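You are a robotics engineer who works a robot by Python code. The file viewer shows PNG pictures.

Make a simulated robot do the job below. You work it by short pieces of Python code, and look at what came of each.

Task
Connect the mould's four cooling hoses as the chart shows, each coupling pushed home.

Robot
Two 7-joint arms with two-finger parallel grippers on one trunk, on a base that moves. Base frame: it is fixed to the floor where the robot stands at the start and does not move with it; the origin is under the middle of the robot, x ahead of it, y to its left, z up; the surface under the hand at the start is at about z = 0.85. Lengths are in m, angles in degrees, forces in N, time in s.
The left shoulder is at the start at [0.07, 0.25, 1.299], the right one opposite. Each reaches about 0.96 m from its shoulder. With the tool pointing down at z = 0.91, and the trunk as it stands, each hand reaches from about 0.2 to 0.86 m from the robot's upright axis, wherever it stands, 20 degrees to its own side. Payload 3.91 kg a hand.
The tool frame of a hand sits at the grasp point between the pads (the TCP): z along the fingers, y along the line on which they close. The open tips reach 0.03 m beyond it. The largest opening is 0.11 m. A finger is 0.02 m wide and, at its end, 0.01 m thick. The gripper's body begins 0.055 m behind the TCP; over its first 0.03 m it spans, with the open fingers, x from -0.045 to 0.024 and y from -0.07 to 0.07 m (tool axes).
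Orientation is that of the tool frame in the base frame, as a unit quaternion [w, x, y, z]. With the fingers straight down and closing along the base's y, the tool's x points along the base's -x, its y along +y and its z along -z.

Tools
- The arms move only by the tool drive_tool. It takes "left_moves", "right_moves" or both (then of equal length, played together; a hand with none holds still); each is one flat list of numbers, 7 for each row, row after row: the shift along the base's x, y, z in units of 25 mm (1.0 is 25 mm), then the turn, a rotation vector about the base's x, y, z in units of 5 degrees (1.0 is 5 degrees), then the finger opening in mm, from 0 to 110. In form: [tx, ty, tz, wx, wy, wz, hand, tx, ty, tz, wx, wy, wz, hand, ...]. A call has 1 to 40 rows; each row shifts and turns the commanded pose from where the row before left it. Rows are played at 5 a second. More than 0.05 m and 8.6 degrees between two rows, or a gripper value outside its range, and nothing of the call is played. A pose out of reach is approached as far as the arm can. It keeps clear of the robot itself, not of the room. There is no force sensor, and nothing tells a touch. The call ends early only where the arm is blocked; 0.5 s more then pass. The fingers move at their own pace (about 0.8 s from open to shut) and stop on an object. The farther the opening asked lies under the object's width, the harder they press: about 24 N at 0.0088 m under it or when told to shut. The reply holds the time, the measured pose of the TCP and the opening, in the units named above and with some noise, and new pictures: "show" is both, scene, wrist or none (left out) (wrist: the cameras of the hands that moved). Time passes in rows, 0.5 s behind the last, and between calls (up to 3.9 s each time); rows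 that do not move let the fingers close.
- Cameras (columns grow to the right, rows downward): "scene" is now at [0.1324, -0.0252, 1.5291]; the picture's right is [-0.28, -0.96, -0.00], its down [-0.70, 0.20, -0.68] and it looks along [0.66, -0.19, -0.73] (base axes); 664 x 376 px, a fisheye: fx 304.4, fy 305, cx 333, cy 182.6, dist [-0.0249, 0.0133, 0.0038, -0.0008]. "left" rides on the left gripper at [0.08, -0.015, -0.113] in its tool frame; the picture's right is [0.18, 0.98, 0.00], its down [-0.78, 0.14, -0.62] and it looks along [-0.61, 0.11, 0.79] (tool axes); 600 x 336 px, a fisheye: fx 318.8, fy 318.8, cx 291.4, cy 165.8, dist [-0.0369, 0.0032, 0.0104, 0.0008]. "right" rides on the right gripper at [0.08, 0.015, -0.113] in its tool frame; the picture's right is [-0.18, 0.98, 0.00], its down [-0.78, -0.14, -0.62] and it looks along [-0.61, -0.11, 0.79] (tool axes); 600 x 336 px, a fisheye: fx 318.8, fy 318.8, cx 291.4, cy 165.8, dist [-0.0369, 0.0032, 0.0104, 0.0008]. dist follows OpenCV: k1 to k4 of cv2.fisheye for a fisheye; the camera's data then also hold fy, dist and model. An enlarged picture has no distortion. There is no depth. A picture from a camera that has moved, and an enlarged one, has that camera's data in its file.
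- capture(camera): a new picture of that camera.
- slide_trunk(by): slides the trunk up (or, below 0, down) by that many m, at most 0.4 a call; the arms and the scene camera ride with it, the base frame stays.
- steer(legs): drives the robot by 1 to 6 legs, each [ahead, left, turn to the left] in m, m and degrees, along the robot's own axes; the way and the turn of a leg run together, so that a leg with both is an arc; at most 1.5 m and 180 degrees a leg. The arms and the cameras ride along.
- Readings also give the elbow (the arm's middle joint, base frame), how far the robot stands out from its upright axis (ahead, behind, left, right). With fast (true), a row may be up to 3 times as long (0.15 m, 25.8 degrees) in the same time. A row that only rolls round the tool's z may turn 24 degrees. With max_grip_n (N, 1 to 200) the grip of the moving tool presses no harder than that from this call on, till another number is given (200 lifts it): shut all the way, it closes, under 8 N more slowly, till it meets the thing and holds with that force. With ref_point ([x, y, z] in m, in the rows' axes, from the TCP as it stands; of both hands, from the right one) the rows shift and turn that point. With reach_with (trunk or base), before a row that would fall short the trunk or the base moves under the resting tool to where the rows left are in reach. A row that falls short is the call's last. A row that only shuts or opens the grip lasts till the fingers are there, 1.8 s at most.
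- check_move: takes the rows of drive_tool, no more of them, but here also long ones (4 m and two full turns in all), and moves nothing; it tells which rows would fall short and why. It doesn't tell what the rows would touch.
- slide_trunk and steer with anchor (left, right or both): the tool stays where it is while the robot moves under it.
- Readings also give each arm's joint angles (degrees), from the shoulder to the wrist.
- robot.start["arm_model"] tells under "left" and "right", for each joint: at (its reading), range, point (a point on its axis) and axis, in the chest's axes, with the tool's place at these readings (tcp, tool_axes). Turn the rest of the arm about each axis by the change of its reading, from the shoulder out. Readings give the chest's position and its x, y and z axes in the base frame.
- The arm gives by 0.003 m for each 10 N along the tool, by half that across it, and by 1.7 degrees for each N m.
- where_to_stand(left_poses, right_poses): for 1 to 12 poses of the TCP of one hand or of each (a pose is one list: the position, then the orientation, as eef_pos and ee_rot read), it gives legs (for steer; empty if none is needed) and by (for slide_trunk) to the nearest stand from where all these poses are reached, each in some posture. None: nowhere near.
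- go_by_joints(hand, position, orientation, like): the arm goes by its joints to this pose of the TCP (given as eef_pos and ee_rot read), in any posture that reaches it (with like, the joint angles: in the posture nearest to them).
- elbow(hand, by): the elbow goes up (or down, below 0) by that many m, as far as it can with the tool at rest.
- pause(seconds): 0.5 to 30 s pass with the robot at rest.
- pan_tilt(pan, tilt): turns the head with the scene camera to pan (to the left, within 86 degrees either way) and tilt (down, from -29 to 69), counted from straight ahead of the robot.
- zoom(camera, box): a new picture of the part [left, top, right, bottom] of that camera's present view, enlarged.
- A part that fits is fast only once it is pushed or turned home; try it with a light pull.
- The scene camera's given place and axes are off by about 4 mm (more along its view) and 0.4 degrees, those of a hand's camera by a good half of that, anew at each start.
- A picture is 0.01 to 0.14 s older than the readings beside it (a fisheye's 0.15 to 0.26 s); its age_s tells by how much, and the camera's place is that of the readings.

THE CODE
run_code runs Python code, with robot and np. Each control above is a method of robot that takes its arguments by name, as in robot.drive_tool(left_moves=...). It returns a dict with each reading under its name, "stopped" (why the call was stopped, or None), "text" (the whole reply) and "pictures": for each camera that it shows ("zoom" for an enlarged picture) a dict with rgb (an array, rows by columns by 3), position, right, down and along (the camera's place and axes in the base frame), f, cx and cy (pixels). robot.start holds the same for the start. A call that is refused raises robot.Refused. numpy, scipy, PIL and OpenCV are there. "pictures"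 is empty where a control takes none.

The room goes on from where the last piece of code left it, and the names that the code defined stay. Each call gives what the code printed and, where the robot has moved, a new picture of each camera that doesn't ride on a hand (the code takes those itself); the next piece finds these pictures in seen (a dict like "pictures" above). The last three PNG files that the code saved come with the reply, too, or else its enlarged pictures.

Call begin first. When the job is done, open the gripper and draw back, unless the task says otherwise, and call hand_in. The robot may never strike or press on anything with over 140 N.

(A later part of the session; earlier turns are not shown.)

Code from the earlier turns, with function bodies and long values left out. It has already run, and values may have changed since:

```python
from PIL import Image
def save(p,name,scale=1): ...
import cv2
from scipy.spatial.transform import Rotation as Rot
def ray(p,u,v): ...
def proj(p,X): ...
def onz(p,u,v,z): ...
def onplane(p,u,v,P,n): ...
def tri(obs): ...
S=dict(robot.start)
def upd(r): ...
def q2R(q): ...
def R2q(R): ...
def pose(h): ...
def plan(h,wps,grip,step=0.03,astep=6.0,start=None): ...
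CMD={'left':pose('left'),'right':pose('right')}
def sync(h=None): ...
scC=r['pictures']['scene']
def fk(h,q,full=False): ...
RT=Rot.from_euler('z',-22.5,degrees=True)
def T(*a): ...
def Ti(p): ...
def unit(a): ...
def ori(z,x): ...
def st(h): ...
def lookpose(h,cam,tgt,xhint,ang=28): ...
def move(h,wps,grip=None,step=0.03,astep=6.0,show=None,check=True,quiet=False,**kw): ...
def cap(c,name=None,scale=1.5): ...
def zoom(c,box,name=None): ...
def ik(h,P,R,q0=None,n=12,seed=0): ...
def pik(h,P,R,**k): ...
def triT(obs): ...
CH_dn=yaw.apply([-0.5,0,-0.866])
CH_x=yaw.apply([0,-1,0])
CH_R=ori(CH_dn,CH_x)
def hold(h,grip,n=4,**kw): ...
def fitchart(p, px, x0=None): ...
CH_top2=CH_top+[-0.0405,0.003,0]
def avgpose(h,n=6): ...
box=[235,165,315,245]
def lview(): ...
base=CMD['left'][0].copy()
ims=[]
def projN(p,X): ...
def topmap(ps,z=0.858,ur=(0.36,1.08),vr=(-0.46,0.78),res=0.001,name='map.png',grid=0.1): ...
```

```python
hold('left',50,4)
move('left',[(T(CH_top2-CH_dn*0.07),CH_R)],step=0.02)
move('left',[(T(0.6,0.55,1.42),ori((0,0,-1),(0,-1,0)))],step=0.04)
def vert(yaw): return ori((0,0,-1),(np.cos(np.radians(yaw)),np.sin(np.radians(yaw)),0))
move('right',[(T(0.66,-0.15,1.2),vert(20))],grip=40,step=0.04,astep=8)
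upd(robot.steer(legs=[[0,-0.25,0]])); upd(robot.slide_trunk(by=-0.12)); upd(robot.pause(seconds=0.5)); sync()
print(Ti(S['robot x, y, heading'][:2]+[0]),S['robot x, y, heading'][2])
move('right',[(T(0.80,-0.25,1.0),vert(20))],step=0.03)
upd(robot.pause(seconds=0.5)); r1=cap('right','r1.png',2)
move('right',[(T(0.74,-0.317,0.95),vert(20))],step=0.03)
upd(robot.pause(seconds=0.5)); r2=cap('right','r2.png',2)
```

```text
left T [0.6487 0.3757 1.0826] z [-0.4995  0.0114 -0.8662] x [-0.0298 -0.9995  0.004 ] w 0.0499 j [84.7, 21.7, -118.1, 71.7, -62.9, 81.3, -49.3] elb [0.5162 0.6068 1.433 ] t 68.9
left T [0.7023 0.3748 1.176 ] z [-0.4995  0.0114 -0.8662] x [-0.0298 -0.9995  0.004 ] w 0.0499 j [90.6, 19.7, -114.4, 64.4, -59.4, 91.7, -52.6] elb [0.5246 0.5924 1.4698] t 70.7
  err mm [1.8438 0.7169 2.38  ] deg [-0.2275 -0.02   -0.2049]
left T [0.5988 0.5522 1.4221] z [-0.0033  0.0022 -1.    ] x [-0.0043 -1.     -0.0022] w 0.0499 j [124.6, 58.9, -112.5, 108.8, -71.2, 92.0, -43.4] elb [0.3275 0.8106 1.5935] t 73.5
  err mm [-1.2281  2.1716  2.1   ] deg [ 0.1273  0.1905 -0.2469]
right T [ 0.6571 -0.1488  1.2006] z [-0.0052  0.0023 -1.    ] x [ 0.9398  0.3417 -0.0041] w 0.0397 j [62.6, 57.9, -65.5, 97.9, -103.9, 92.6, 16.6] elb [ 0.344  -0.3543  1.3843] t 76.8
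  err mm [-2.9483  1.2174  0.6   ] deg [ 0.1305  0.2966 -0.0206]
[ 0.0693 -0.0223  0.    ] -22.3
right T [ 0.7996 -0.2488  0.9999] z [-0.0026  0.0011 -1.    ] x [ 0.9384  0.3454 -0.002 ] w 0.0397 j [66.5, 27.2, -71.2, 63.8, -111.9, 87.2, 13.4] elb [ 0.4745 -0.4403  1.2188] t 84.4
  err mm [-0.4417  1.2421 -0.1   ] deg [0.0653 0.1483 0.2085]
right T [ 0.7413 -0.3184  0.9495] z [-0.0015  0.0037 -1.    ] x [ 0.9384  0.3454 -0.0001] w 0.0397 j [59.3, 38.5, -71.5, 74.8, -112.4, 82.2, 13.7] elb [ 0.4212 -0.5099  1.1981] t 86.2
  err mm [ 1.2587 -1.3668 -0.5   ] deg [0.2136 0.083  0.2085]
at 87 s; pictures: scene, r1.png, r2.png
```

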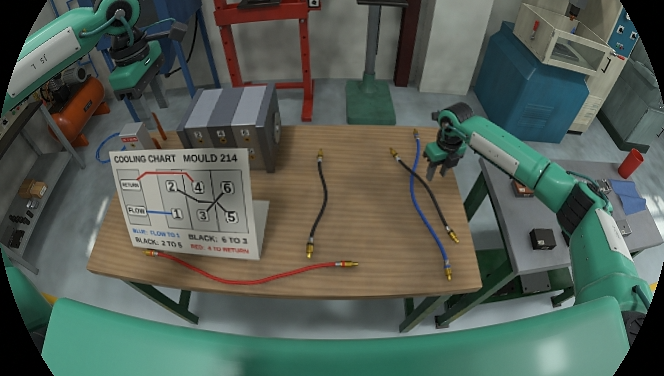

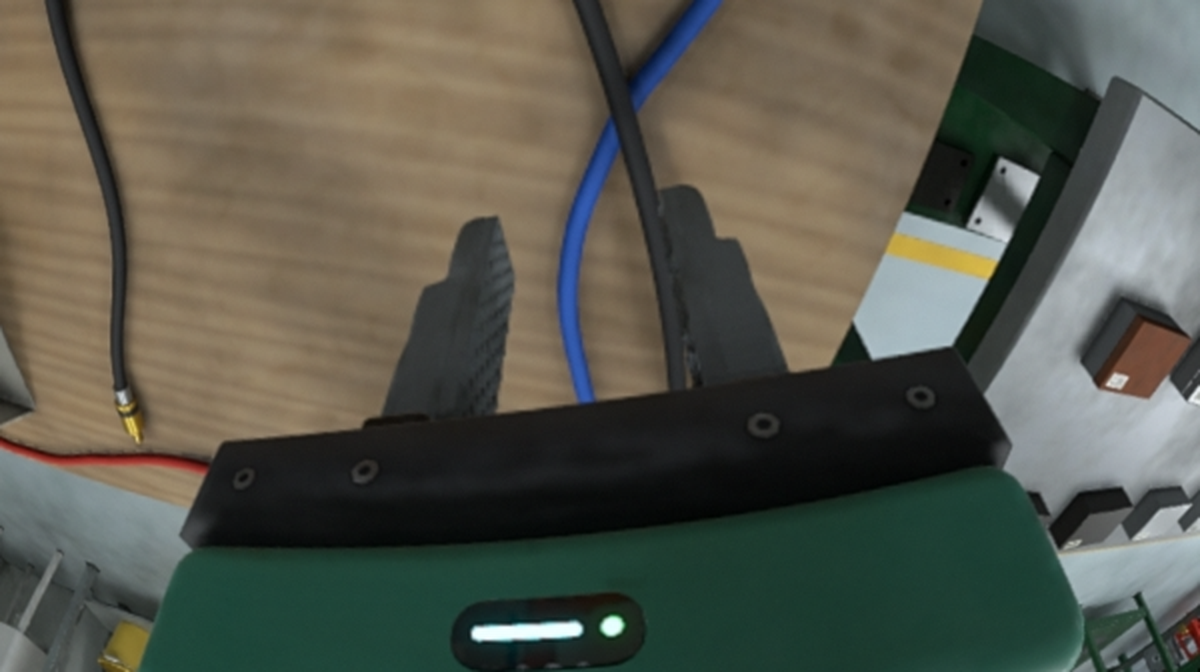

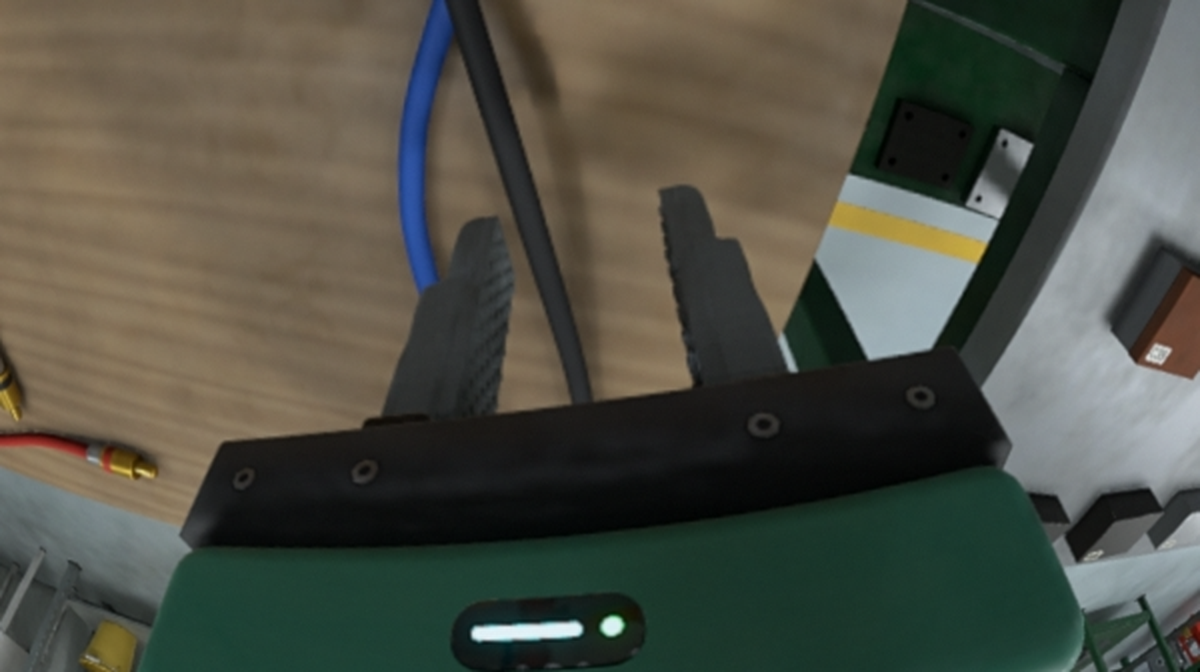

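```python
def curve_match(pa,ca,pb,cb,zs=np.arange(0.84,0.92,0.0005)):
    # for each pixel of ca, depth at which it falls on polyline cb
    cb=np.array(cb,float); from scipy.interpolate import splprep,splev
    tck,_=splprep(cb.T,s=0,k=min(3,len(cb)-1)); C=np.array(splev(np.linspace(0,1,600),tck)).T
    for q in ca:
        ds=[np.min(np.linalg.norm(C-proj(pb,onz(pa,*q,z)),axis=1)) for z in zs]; i=int(np.argmin(ds))
        print(Ti(onz(pa,*q,zs[i])),round(ds[i],2))
h=lambda L:[(a/2,b/2) for a,b in L]
print('black');curve_match(r2,h([(478,50),(506,140),(540,250),(570,350)]),r1,h([(587,0),(620,100),(650,200),(667,290),(677,385)]))
print('blue');curve_match(r2,h([(424,70),(412,170),(422,260)]),r1,h([(708,0),(650,78),(603,160),(572,250),(570,330),(585,398)]))
print(triT([(r1,139/2,442/2),(r2,19/2,419/2)]))
```

```text
black
[ 0.7755 -0.2801  0.8725] 0.05
[ 0.7481 -0.2926  0.875 ] 0.04
[ 0.7063 -0.3089  0.869 ] 0.12
[ 0.6524 -0.3283  0.856 ] 0.65
blue
[ 0.7616 -0.26    0.853 ] 0.08
[ 0.7212 -0.2574  0.849 ] 0.09
[ 0.6815 -0.2629  0.848 ] 0.15
(array([0.5124, 0.0505, 0.8545]), array([0.4, 0.4]))
at 87 s; pictures: none, as the robot has not moved
```

```python
move('right',[(T(0.728,-0.300,0.93),vert(21)),(T(0.728,-0.300,0.890),None)],grip=32,step=0.012)
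hold('right',0,4)
move('right',[(T(0.728,-0.30,0.97),None)],step=0.015)
upd(robot.pause(seconds=0.5))
zoom('scene',[330,90,530,290],'z.png');
```

```text
right T [ 0.7282 -0.3014  0.8885] z [ 0.  0. -1.] x [0.9328 0.3604 0.    ] w 0.0314 j [55.3, 35.9, -73.3, 72.1, -115.2, 77.0, 13.9] elb [ 0.4202 -0.4913  1.1737] t 88.6
  err mm [ 0.1634 -1.3855 -1.5   ] deg [0.    0.    0.125]
right T [ 0.7282 -0.301   0.8887] z [-0.0019 -0.0007 -1.    ] x [ 0.9328  0.3604 -0.002 ] w 0.0086 j [55.4, 35.9, -73.3, 72.0, -115.2, 77.1, 14.0] elb [ 0.42   -0.4915  1.1712] t 89.7
right T [ 0.7281 -0.3012  0.9687] z [-0.0019 -0.0007 -1.    ] x [ 0.9328  0.3604 -0.002 ] w 0.0086 j [60.1, 39.4, -71.4, 80.0, -112.3, 84.7, 16.9] elb [ 0.4232 -0.5115  1.2038] t 91.4
  err mm [ 0.0869 -1.2008 -1.3   ] deg [-0.0425  0.1064  0.125 ]
at 92 s; pictures: scene, z.png
```

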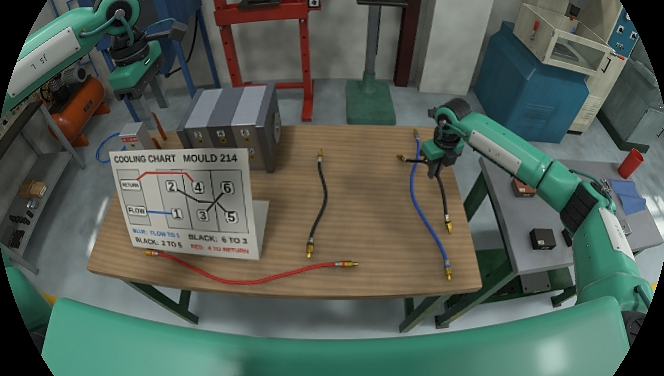

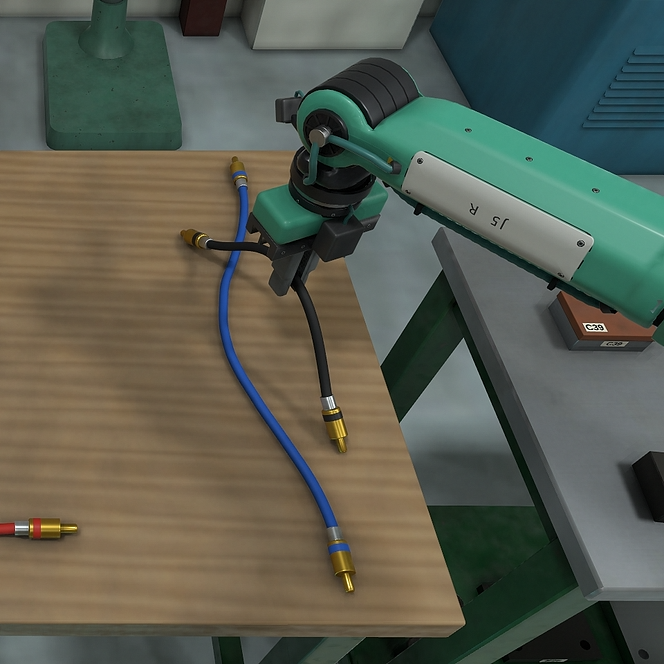

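```python
move('right',[(T(0.728,-0.30,1.04),None),(T(0.725,-0.075,1.04),vert(3))],step=0.02)
upd(robot.pause(seconds=1.0))
zoom('scene',[270,80,470,280],'z0.png');
move('right',[(T(0.725,-0.075,0.886),None)],step=0.015)
hold('right',32,3)
move('right',[(T(0.725,-0.075,0.96),None),(T(0.73,-0.26,0.96),vert(0))],step=0.03)
upd(robot.pause(seconds=0.5))
zoom('scene',[270,80,470,280],'z.png'); r1=cap('right','r1.png',2)
```

```text
right T [ 0.7219 -0.0752  1.0401] z [ 0.0019  0.0004 -1.    ] x [0.9985 0.0551 0.002 ] w 0.0086 j [66.2, 17.4, -71.7, 78.6, -114.8, 95.0, 53.4] elb [ 0.4962 -0.3741  1.2057] t 95.6
  err mm [-3.0864 -0.1566  0.1   ] deg [ 0.0253 -0.1117  0.161 ]
right T [ 0.7235 -0.0738  0.8835] z [ 0.  0. -1.] x [0.9986 0.0532 0.    ] w 0.0086 j [57.3, 13.0, -77.2, 64.4, -121.0, 80.2, 47.5] elb [ 0.4732 -0.3449  1.1478] t 100.4
  err mm [-1.4683  1.1631 -2.5   ] deg [0.     0.     0.0481]
right T [ 0.7237 -0.074   0.8835] z [ 0.0004 -0.0019 -1.    ] x [0.9986 0.0532 0.0003] w 0.0324 j [57.3, 13.0, -77.2, 64.3, -120.9, 80.3, 47.4] elb [ 0.4764 -0.3447  1.1467] t 101.5
right T [ 0.7287 -0.2607  0.9558] z [ 0.0024 -0.0016 -1.    ] x [1.     0.0003 0.0024] w 0.0324 j [58.6, 35.0, -70.9, 79.0, -115.1, 85.0, 40.8] elb [ 0.4327 -0.4889  1.1869] t 104.0
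  err mm [-1.2745 -0.6712 -4.2   ] deg [-0.09   -0.1347  0.0149]
at 104 s; pictures: scene, z0.png, z.png, r1.png
```

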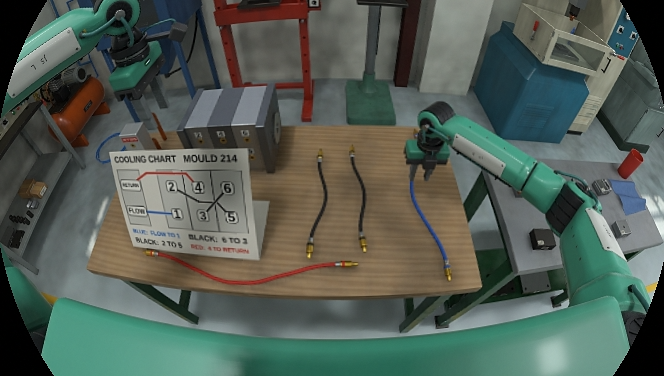

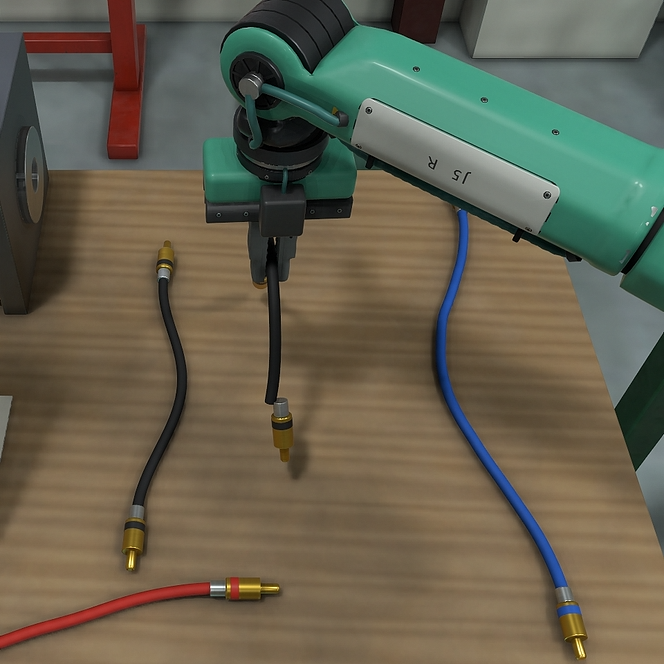

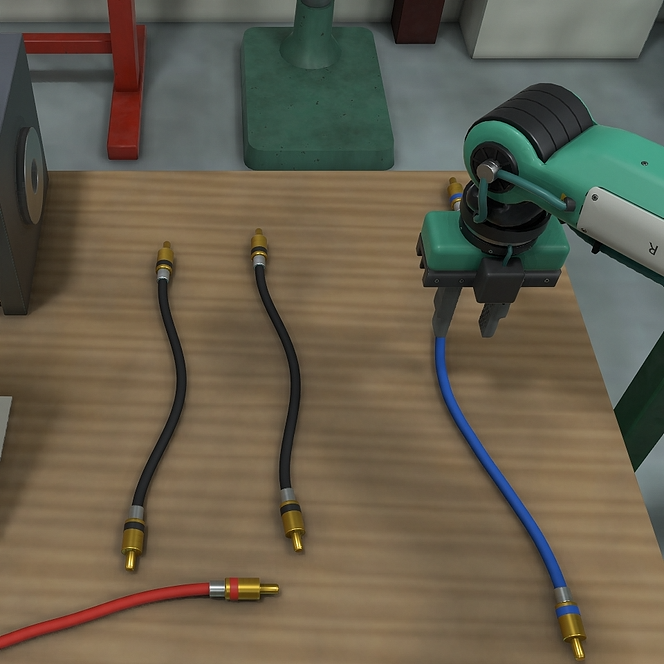

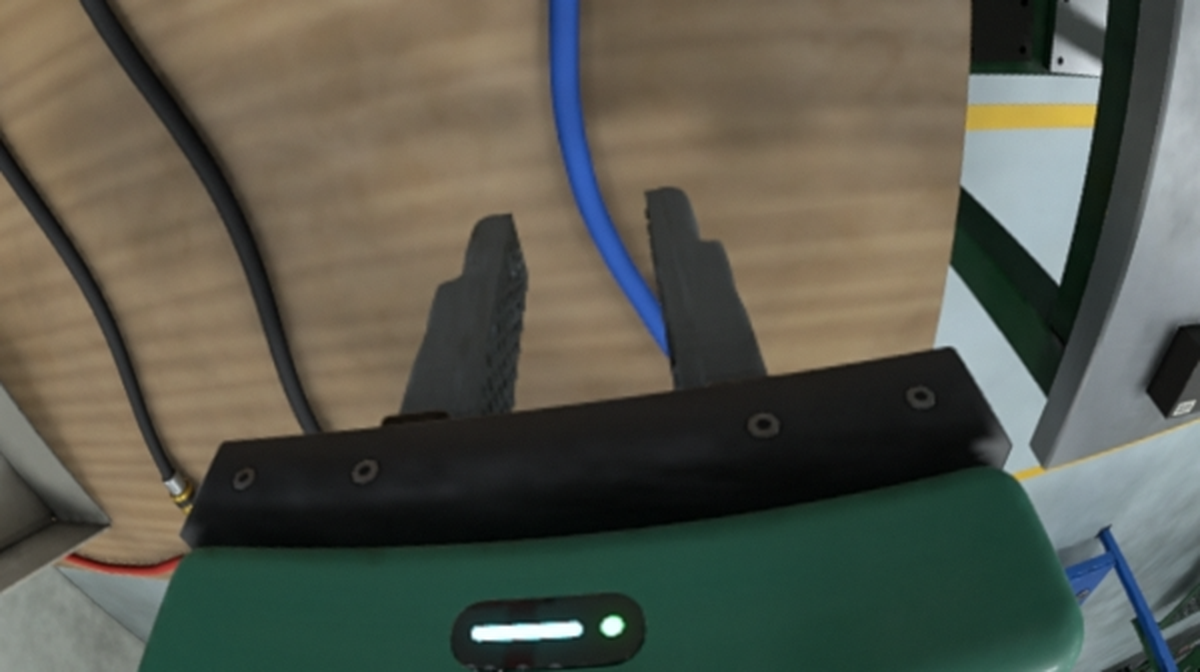

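```python
print([Ti(onz(r1,a/2,b/2,0.856)) for a,b in [(564,20),(572,130),(600,230)]])
move('right',[(T(0.728,-0.258,0.93),vert(-3)),(T(0.728,-0.258,0.884),None)],grip=32,step=0.012)
hold('right',0,4)
move('right',[(T(0.728,-0.258,0.92),None)],step=0.012)
move('right',[(T(0.728,-0.258,1.0),None),(T(0.72,-0.115,1.0),None)],step=0.015)
upd(robot.pause(seconds=0.5))
zoom('scene',[270,80,490,300],'z0.png');
```

```text
[array([ 0.7743, -0.2623,  0.856 ]), array([ 0.7343, -0.2575,  0.856 ]), array([ 0.6925, -0.2605,  0.856 ])]
right T [ 0.7266 -0.2579  0.8844] z [-0.0036 -0.0027 -1.    ] x [ 0.9989 -0.0468 -0.0035] w 0.0324 j [54.4, 31.8, -72.4, 71.6, -117.8, 78.4, 40.9] elb [ 0.4271 -0.4682  1.1588] t 106.2
  err mm [-1.4071  0.1255  0.4   ] deg [-0.1517  0.2065  0.3181]
right T [ 0.7266 -0.2584  0.8846] z [-0.0036 -0.0026 -1.    ] x [ 0.9985 -0.055  -0.0035] w 0.009 j [54.4, 31.8, -72.4, 71.5, -117.8, 78.5, 41.2] elb [ 0.4271 -0.4682  1.1588] t 107.3
right T [ 0.7279 -0.2611  0.9202] z [-0.0036 -0.0026 -1.    ] x [ 0.9985 -0.055  -0.0035] w 0.009 j [56.4, 33.5, -71.6, 75.4, -116.5, 82.0, 42.6] elb [ 0.4338 -0.4782  1.1718] t 108.4
  err mm [-0.0677 -3.108   0.2   ] deg [-0.1518  0.2065 -0.1542]
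right T [ 0.7203 -0.1154  0.9991] z [-0.0033 -0.0046 -1.    ] x [ 0.9985 -0.055  -0.003 ] w 0.009 j [62.6, 21.6, -72.2, 79.4, -116.3, 91.9, 56.7] elb [ 0.4783 -0.404   1.1911] t 112.2
  err mm [ 0.3062 -0.4379 -0.9   ] deg [-0.2647  0.1871 -0.1542]
at 113 s; pictures: scene, z0.png
```

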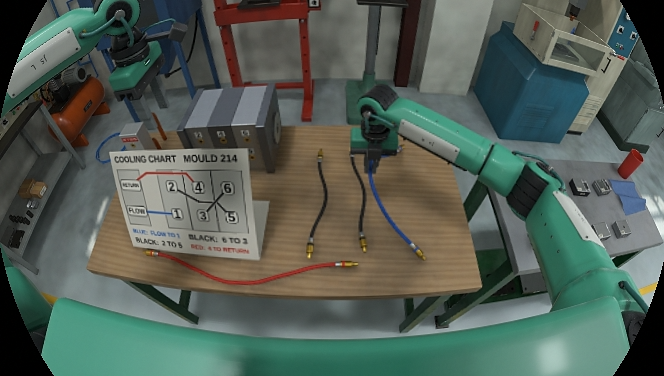

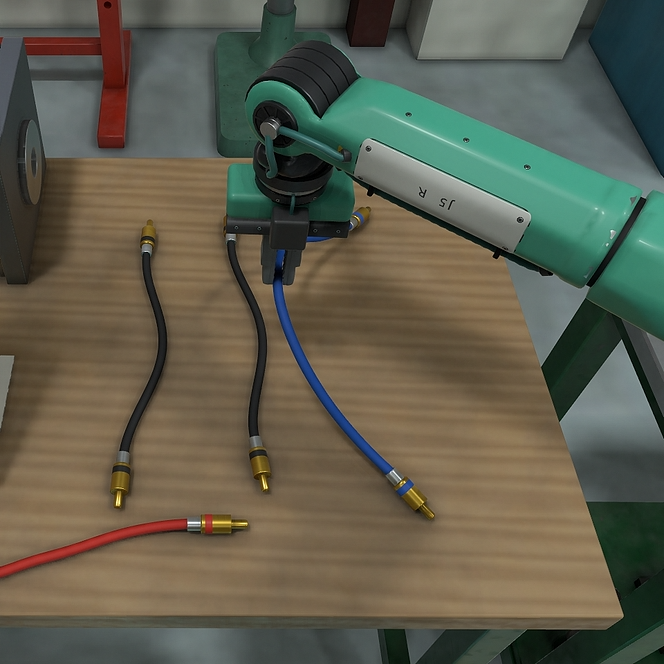

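```python
move('right',[(T(0.72,-0.035,1.02),None),(T(0.72,-0.125,1.0),None)],step=0.015)
move('right',[(T(0.72,-0.125,0.886),None)],step=0.012)
hold('right',32,3)
move('right',[(T(0.72,-0.125,0.97),None),(T(0.58,-0.3,1.2),None)],step=0.035)
upd(robot.pause(seconds=0.5))
topmap([cap('scene'),zoom('scene',[270,80,490,300])]);
```

```text
right T [ 0.7217 -0.1264  0.9986] z [-0.0036 -0.0026 -1.    ] x [ 0.9985 -0.055  -0.0035] w 0.009 j [62.4, 22.5, -71.6, 79.4, -116.2, 91.8, 55.6] elb [ 0.4798 -0.4113  1.1901] t 115.6
  err mm [ 1.7217 -1.4332 -1.4   ] deg [-0.1518  0.2065 -0.1542]
right T [ 0.7188 -0.1269  0.889 ] z [ 0.0007 -0.0039 -1.    ] x [ 0.9985 -0.055   0.0009] w 0.009 j [56.1, 19.4, -75.2, 69.4, -121.0, 81.0, 51.5] elb [ 0.4627 -0.3887  1.1475] t 118.2
  err mm [-1.2254 -1.8963  3.    ] deg [-0.2259 -0.0388 -0.1542]
right T [ 0.7195 -0.1293  0.8891] z [ 0.0043 -0.0013 -1.    ] x [ 0.9986 -0.0531  0.0043] w 0.031 j [56.1, 19.6, -75.2, 69.5, -120.9, 80.9, 51.3] elb [ 0.4604 -0.3919  1.149 ] t 119.3
right T [ 0.5798 -0.3018  1.2001] z [ 0.0023 -0.0016 -1.    ] x [ 0.9985 -0.055   0.0024] w 0.0317 j [73.4, 56.3, -64.6, 117.1, -93.4, 104.2, 61.5] elb [ 0.3709 -0.5991  1.2984] t 123.0
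  err mm [-0.1762 -1.7829  0.1   ] deg [-0.0935 -0.1323 -0.1542]
at 124 s; pictures: scene, map.png
```

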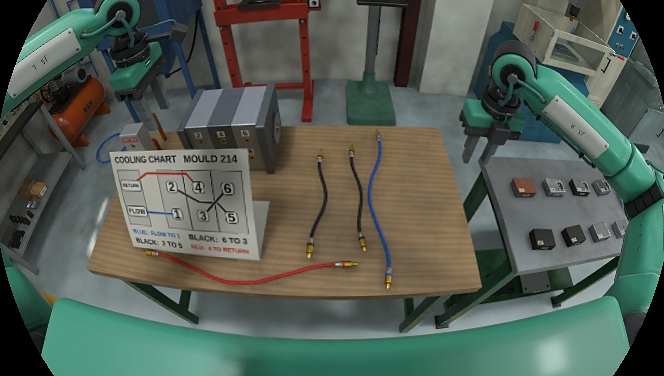

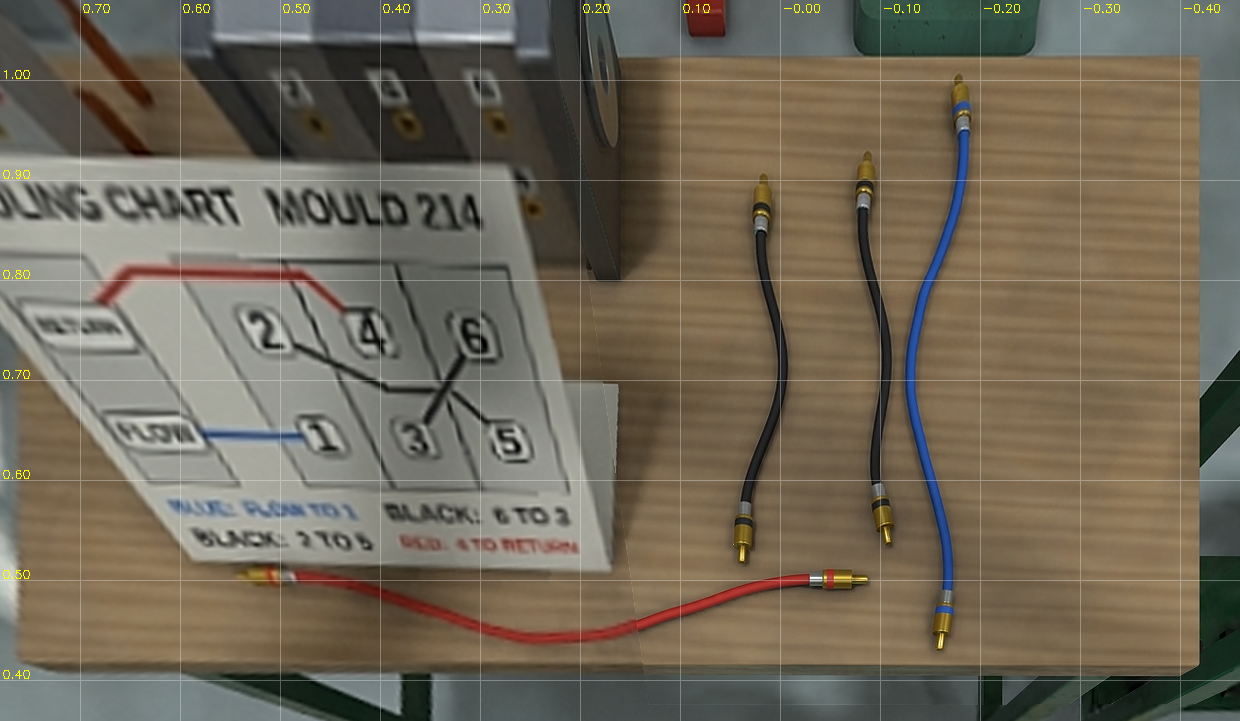

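```python
def basepos(): 
    b=S['robot x, y, heading']; return Ti([b[0],b[1],0])[:2],b[2]+22.5
def gobase(u,v,**kw):
    (bu,bv),hd=basepos(); d=Rot.from_euler('z',-hd,degrees=True).apply([u-bu,v-bv,0])
    r=upd(robot.steer(legs=[[float(d[0]),float(d[1]),float(-hd) if abs(hd)>0.7 else 0.]],**kw)); upd(robot.pause(seconds=0.5)); sync(); print('base',basepos(),S['stands out']); return r
def trunk(z,**kw):
    r=upd(robot.slide_trunk(by=float(z-S['chest position'][2]),**kw)); upd(robot.pause(seconds=0.5)); sync(); print('chest z',S['chest position'][2])
trunk(1.46)
gobase(0.07,0.42)
st('left');st('right')
CH_Rr=ori(CH_dn,-CH_x)
move('right',[(T(0.66,0.30,1.33),CH_Rr),(T(CH_top2-CH_dn*0.07),CH_Rr)],grip=50,step=0.035,astep=7)
upd(robot.pause(seconds=0.5)); r1=cap('right','r1.png',2)
```

```text
chest z 1.4579
base (array([0.0736, 0.4206]), -0.3000000000000007) [0.616, 0.29, 0.665, 0.654]
left T [0.6042 0.7427 1.4026] z [ 0.0011  0.0017 -1.    ] x [-0.0087 -1.     -0.0017] w 0.0499 j [124.3, 59.2, -112.4, 109.4, -71.8, 91.6, -43.0] elb [0.3341 1.0014 1.5786] t 129.2
right T [0.5809 0.1386 1.3008] z [ 0.0007 -0.0039 -1.    ] x [ 0.998  -0.0633  0.0009] w 0.0317 j [74.5, 56.5, -65.7, 117.2, -92.8, 103.8, 61.7] elb [ 0.3675 -0.1567  1.4046] t 129.2
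right T [0.7016 0.3718 1.1706] z [-0.5031  0.019  -0.864 ] x [0.0318 0.9995 0.0035] w 0.0494 j [84.2, 10.7, -100.3, 58.9, -66.2, 97.0, -41.2] elb [0.5361 0.1123 1.4183] t 133.8
  err mm [ 1.1375 -2.2816 -3.02  ] deg [ 0.2058  0.2195 -0.3191]
at 134 s; pictures: scene, r1.png
```

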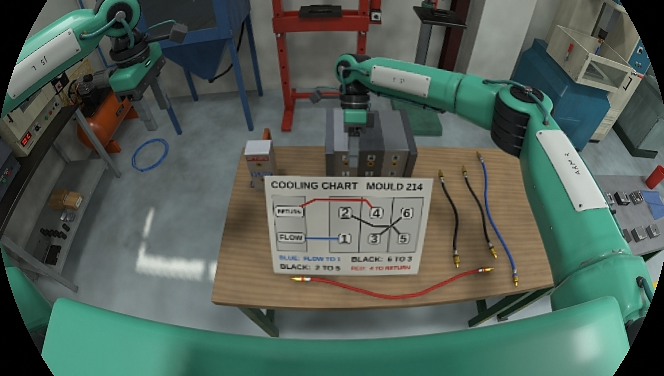

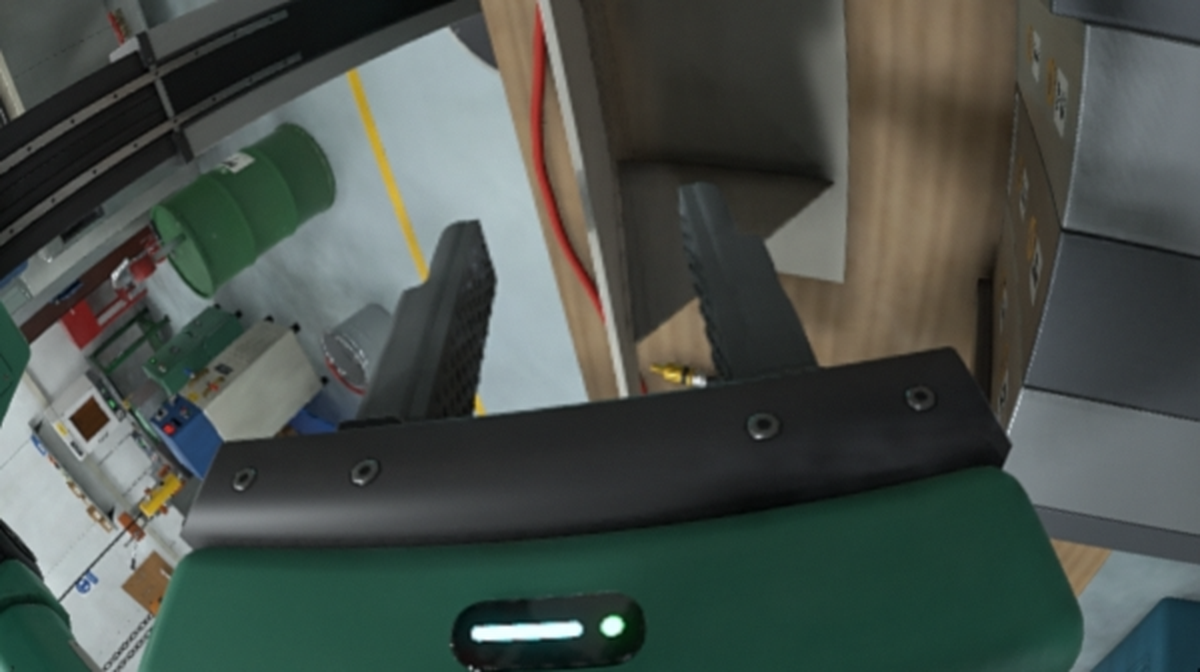

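```python
p,R=pose('right')
for uv in [(545,5),(585,200),(624,392)]:
    X=onz(r1,uv[0]/2,uv[1]/2,1.113); print(Ti(X),R.inv().apply(X-p))
move('right',[(T(CH_top2+CH_dn*0.035),CH_Rr)],grip=50,step=0.015)
hold('right',0,6)
CHr_grasp=CMD['right']
upd(robot.pause(seconds=0.5)); za=zoom('scene',[250,130,450,330],'z0.png')
move('right',[(CMD['right'][0]+T(0.012,0,0.008),None),(CMD['right'][0]+T(0.03,0,0.030),None)],step=0.005)
upd(robot.pause(seconds=1.0)); zb=zoom('scene',[250,130,450,330],'z1.png'); print(S['right_gripper_width'])
```

```text
[0.67   0.4315 1.113 ] [0.0561 0.001  0.0668]
[0.6681 0.3685 1.113 ] [-0.0068  0.0009  0.0666]
[0.6663 0.2857 1.113 ] [-0.0897  0.0015  0.0659]
right T [0.6469 0.3784 1.0821] z [-0.5031  0.019  -0.864 ] x [0.0318 0.9995 0.0035] w 0.0494 j [78.2, 12.9, -104.2, 66.9, -69.3, 87.4, -37.5] elb [0.5273 0.0969 1.3748] t 136.3
  err mm [-1.0592  2.9201 -0.59  ] deg [ 0.2058  0.2195 -0.3191]
right T [0.6472 0.3782 1.0821] z [-0.5012  0.0141 -0.8652] x [0.0265 0.9996 0.0009] w 0.0032 j [78.2, 12.8, -104.2, 66.8, -69.5, 87.4, -37.6] elb [0.5282 0.0978 1.3734] t 138.1
right T [0.6768 0.3771 1.1131] z [-0.5019  0.0172 -0.8648] x [0.0288 0.9996 0.0032] w 0.0032 j [80.4, 11.0, -102.7, 61.6, -68.0, 91.6, -40.2] elb [0.5318 0.1118 1.3903] t 140.9
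  err mm [-1.2002  1.6499  0.41  ] deg [ 0.1844  0.136  -0.15  ]
0.0032
at 142 s; pictures: scene, z0.png, z1.png
```

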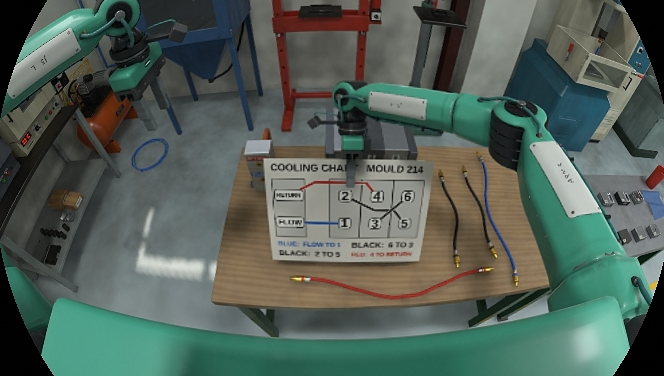

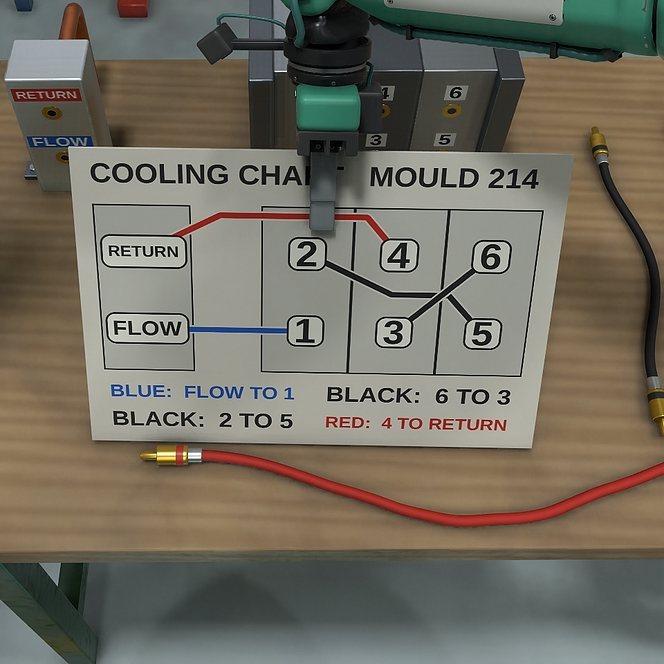

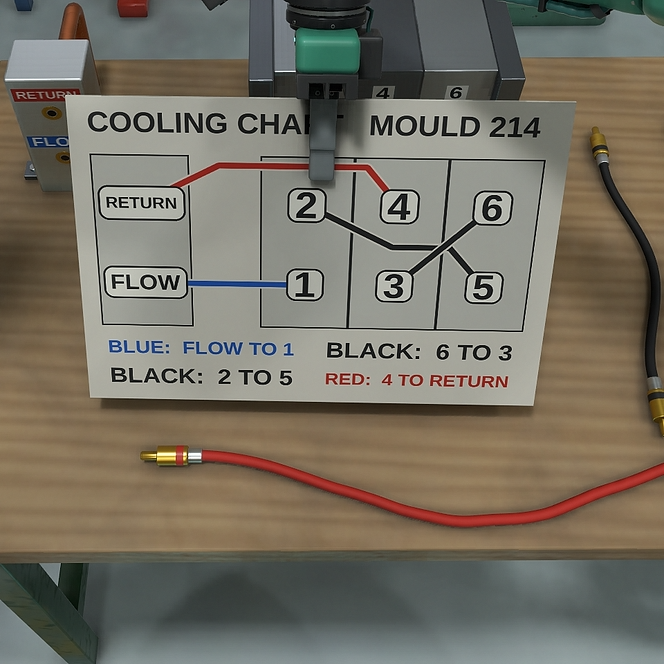

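```python
r=upd(robot.steer(legs=[[0,-0.1,0]])); upd(robot.pause(seconds=1.0)); sync(); st('right'); print(basepos())
zb=zoom('scene',[250,130,450,330],'z1.png')
```

```text
right T [0.6768 0.2789 1.1121] z [-0.5011  0.0148 -0.8653] x [0.0291 0.9996 0.0002] w 0.0032 j [80.4, 11.0, -102.7, 61.6, -68.0, 91.6, -40.2] elb [0.5287 0.0069 1.3909] t 144.6
(array([0.0705, 0.3176]), -0.5)
at 145 s; pictures: scene, z1.png
```

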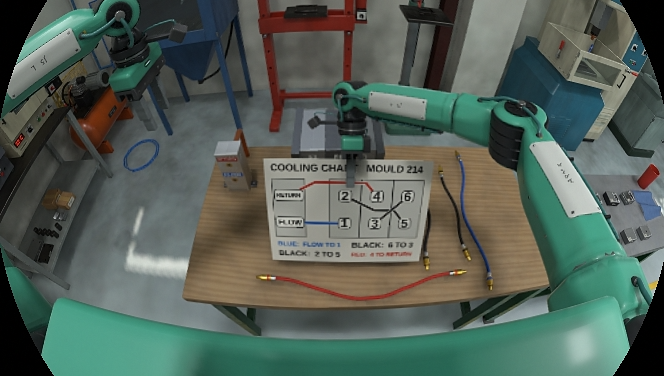

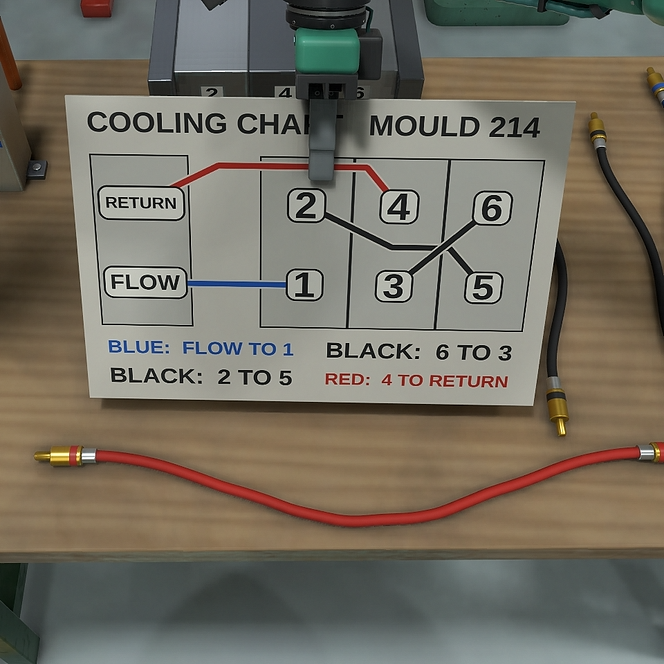

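```python
move('right',[(CMD['right'][0]+[0,0,0.008],None)],step=0.004)
r=upd(robot.steer(legs=[[0,-0.35,0]])); upd(robot.pause(seconds=1.0)); sync(); st('right'); print(basepos())
zb=zoom('scene',[250,110,490,350],'z1.png')
PK_R=ori((0,0.5,-0.866),(1,0,0)); zc=CMD['right'][0][2]
PK=np.array([0.675,-0.365,zc])
rows,e,g=plan('right',[(T(0.675,-0.12,zc),None),(T(PK),PK_R),(T(PK-[0,0,0.04]),None)],0,0.03,8); print(robot.check_move(right_moves=sum(rows,[]))['text'])
```

```text
right T [0.6771 0.2786 1.1205] z [-0.5011  0.0148 -0.8653] x [0.0291 0.9996 0.0002] w 0.0032 j [81.0, 11.2, -102.4, 62.2, -67.7, 92.0, -39.7] elb [0.5283 0.0094 1.395 ] t 145.5
  err mm [ 0.3378 -0.293   0.4   ] deg [0. 0. 0.]
right T [ 0.6708 -0.0775  1.121 ] z [-0.5005  0.0221 -0.8655] x [0.0415 0.9991 0.0015] w 0.0032 j [81.0, 11.3, -102.4, 62.3, -67.7, 92.0, -39.7] elb [ 0.5257 -0.3451  1.3956] t 148.9
(array([ 0.0705, -0.0287]), -1.1000000000000014)
every row is in reach
at 149 s; pictures: scene, z1.png
```

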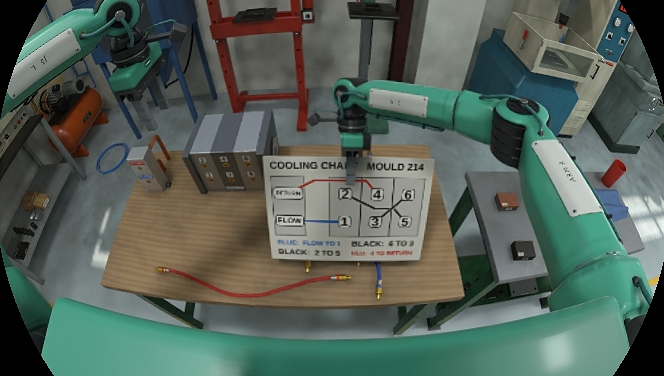

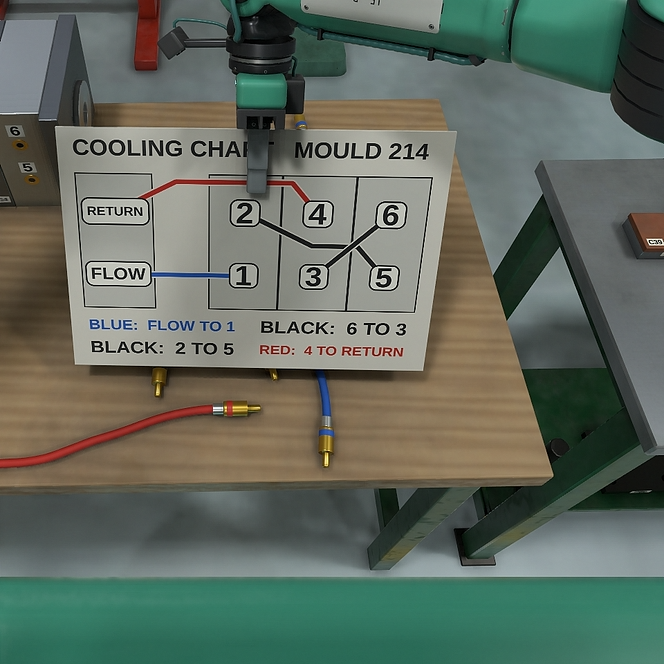

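```python
move('right',[(T(0.675,-0.12,zc),None),(T(PK),PK_R)],step=0.01,astep=3)
upd(robot.pause(seconds=1.0))
zb=zoom('scene',[290,90,530,330],'z1.png')
```

```text
right T [ 0.6753 -0.3613  1.1198] z [-0.0055  0.503  -0.8642] x [ 1.      0.0077 -0.0018] w 0.0032 j [79.1, 56.9, -100.4, 85.5, -63.6, 58.5, 14.7] elb [ 0.3584 -0.6085  1.4151] t 157.2
  err mm [ 0.261   3.7096 -1.2   ] deg [0.2023 0.1047 0.4431]
at 158 s; pictures: scene, z1.png
```

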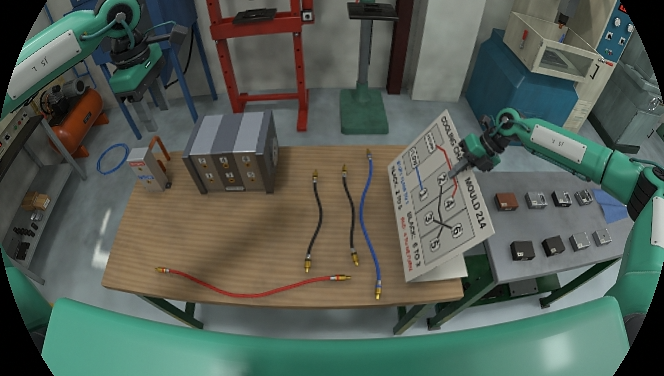

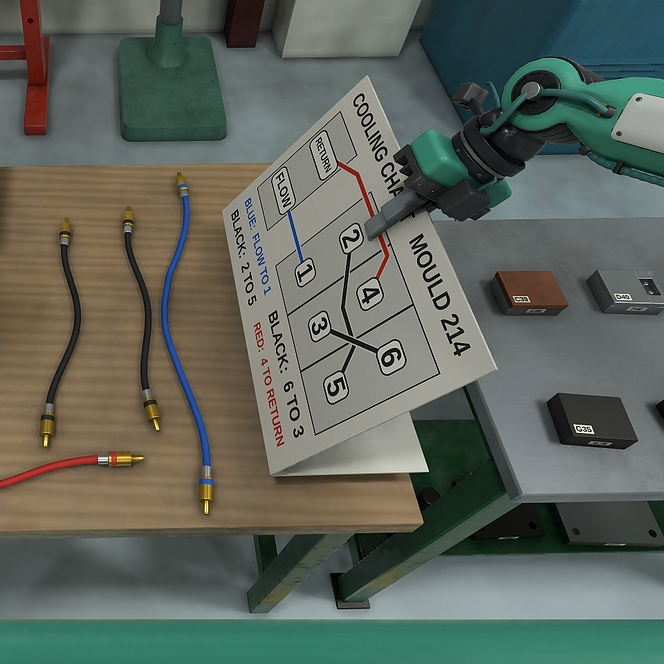

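```python
PKg=np.array([0.675,-0.365,1.0815])
move('right',[(T(PKg),None)],step=0.005)
hold('right',50,4)
move('right',[(T(PKg-np.array([0,0.5,-0.866])*0.11),None)],step=0.02)
upd(robot.pause(seconds=0.5))
zb=zoom('scene',[290,90,530,330],'z1.png')
move('right',[(T(0.6,-0.3,1.3),vert(0))],step=0.03)
gobase(0.07,0.38)
r=upd(robot.pan_tilt(pan=0,tilt=46)); upd(robot.pause(seconds=0.5))
zF=zoom('scene',[240,110,430,300],'z.png')
```

```text
right T [ 0.6754 -0.3634  1.0836] z [-0.0054  0.5035 -0.864 ] x [ 1.      0.0074 -0.0019] w 0.0032 j [75.2, 55.2, -100.3, 82.4, -63.4, 56.1, 11.7] elb [ 0.3626 -0.601   1.3982] t 160.1
  err mm [0.3797 1.594  2.1   ] deg [0.2316 0.1106 0.422 ]
right T [ 0.6751 -0.3637  1.0839] z [-0.0016  0.5019 -0.8649] x [ 1.      0.0011 -0.0012] w 0.0502 j [75.3, 55.3, -100.4, 82.4, -63.5, 55.9, 12.1] elb [ 0.3626 -0.601   1.3982] t 161.5
right T [ 0.6751 -0.4161  1.1789] z [-0.0016  0.5019 -0.8649] x [ 1.      0.0011 -0.0012] w 0.0502 j [82.4, 62.2, -96.7, 84.6, -61.9, 67.2, 12.0] elb [ 0.3289 -0.626   1.4341] t 163.2
  err mm [0.131  3.8867 2.14  ] deg [0.1271 0.0677 0.0612]
right T [ 0.6034 -0.2955  1.3038] z [ 0.0016  0.0024 -1.    ] x [1.     0.0022 0.0016] w 0.0502 j [104.4, 53.4, -103.2, 111.9, -83.0, 85.0, 56.1] elb [ 0.3754 -0.5938  1.5224] t 165.5
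  err mm [3.4062 4.5216 3.8   ] deg [ 0.1347 -0.09    0.1273]
base (array([0.0649, 0.3832]), 0.10000000000000142) [0.648, 0.29, 0.666, 0.635]
at 171 s; pictures: scene, z1.png, z.png
```

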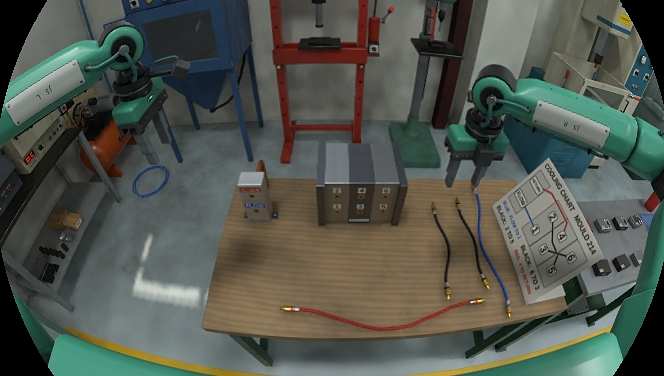

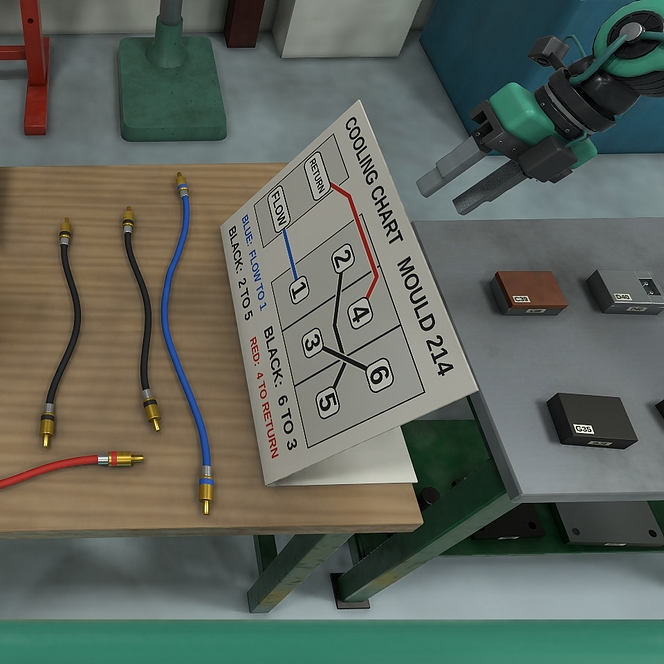

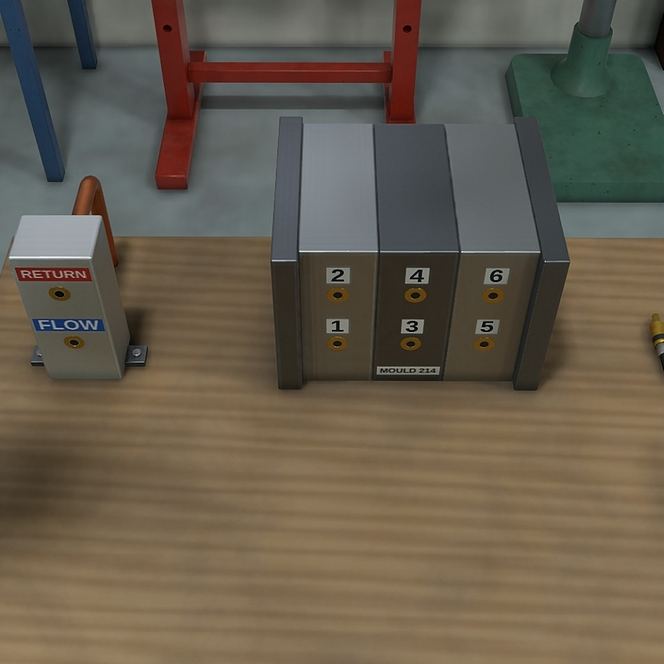

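```python
PORT={'2':[0.815,0.375,1.0],'4':[0.815,0.30,1.0],'6':[0.815,0.225,1.0],'1':[0.815,0.375,0.92],'3':[0.815,0.30,0.92],'5':[0.815,0.225,0.92],'R':[0.805,0.65,1.0],'F':[0.805,0.65,0.92]}
for k,q in {'2':(338,295),'4':(415,295),'6':(493,295),'1':(337,343),'3':(410,343),'5':(484,343),'R':(59,294),'F':(74,342)}.items():
    PORT[k]=Ti(onplane(zF,*q,T(0.815,0,0),T(1,0,0))); print(k,PORT[k])
def zoomat(c,X,half=28,name=None,ref=None):
    p=ref if ref is not None else cap(c); u,v=proj(p,T(X)); h,w=p['rgb'].shape[:2]
    u=np.clip(u,half,w-half-1); v=np.clip(v,half,h-half-1)
    return zoom(c,[u-half,v-half,u+half,v+half],name)
def brass(rgb):
    hsv=cv2.cvtColor(np.ascontiguousarray(rgb),cv2.COLOR_RGB2HSV).astype(int)
    return ((hsv[...,0]>=14)&(hsv[...,0]<=30)&(hsv[...,1]>150)&(hsv[...,2]>45)).astype(np.uint8)
def findport(p,X,tol=0.02):
    m=brass(p['rgb']); m=cv2.morphologyEx(m,cv2.MORPH_CLOSE,np.ones((3,3),np.uint8))
    c0=proj(p,T(X)); sc=p['f']/np.linalg.norm(T(X)-p['position']); best=None
    for c in cv2.findContours(m,cv2.RETR_EXTERNAL,cv2.CHAIN_APPROX_NONE)[0]:
        if len(c)<15: continue
        hull=cv2.convexHull(c); M=cv2.moments(hull)
        if M['m00']<0.15*np.pi*(0.01*sc)**2: continue
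        ce=np.array([M['m10'],M['m01']])/M['m00']; d=np.linalg.norm(ce-c0)/sc
        if d<tol and (best is None or d<best[0]): best=(d,ce,np.array(cv2.fitEllipse(c)[1])/sc)
    return None if best is None else best[1:]
OBS={k:[] for k in PORT}
def sceneobs():
    ref=cap('scene'); out=[]
    for grp,c in (('123456',(PORT['3']+PORT['4'])/2),('RF',(PORT['R']+PORT['F'])/2)):
        z=zoomat('scene',c,50,ref=ref); out.append(z['rgb'])
        for k in grp:
            f=findport(z,PORT[k]); print(k,f)
            if f: OBS[k].append((z,*f[0]))
    return out
a=sceneobs()
trunk(1.18); upd(robot.pan_tilt(pan=0,tilt=36)); upd(robot.pause(seconds=0.5))
b=sceneobs()
Image.fromarray(np.hstack([b[1],b[0]])).save('m.png')
for k in PORT: print(k,triT(OBS[k]))
```

```text
2 [0.815  0.3742 0.9913]
4 [0.815  0.3002 0.9917]
6 [0.815  0.2252 0.9921]
1 [0.815  0.3745 0.9171]
3 [0.815  0.3002 0.9175]
5 [0.815  0.2251 0.918 ]
R [0.815  0.643  0.9912]
F [0.815  0.6424 0.9171]
1 (array([168.9785, 369.1698]), array([0.013 , 0.0207]))
2 (array([169.9592, 272.0934]), array([0.0135, 0.021 ]))
3 (array([315.9217, 369.7639]), array([0.0136, 0.0216]))
4 (array([325.1946, 272.6919]), array([0.0145, 0.0214]))
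5 (array([463.182 , 370.5362]), array([0.013 , 0.0215]))
6 (array([480.7658, 273.3837]), array([0.0134, 0.0213]))
R (array([342.6512, 274.3579]), array([0.013 , 0.0216]))
F (array([369.9138, 364.8592]), array([0.0124, 0.0215]))
chest z 1.1829
1 (array([133.5977, 400.3914]), array([0.0158, 0.0207]))
2 (array([134.8733, 251.3941]), array([0.0165, 0.0207]))
3 (array([316.7201, 400.6918]), array([0.0163, 0.0215]))
4 (array([328.6589, 251.6186]), array([0.017 , 0.0213]))
5 (array([499.9243, 401.6013]), array([0.0156, 0.0214]))
6 (array([522.5786, 252.4754]), array([0.0163, 0.0216]))
R (array([340.9961, 261.4127]), array([0.016 , 0.0224]))
F (array([374.2449, 395.1583]), array([0.0153, 0.0222]))
2 (array([0.817 , 0.375 , 0.9895]), array([0.4, 0.4]))
4 (array([0.8168, 0.3003, 0.9897]), array([0.4, 0.4]))
6 (array([0.8172, 0.2254, 0.9893]), array([0.5, 0.5]))
1 (array([0.8166, 0.3748, 0.9148]), array([0.4, 0.4]))
3 (array([0.8165, 0.3   , 0.915 ]), array([0.5, 0.5]))
5 (array([0.8169, 0.2251, 0.9144]), array([0.6, 0.6]))
R (array([0.8175, 0.6438, 0.9888]), array([0.1, 0.1]))
F (array([0.8168, 0.6434, 0.9145]), array([0.1, 0.1]))
at 177 s; pictures: scene, m.png
```

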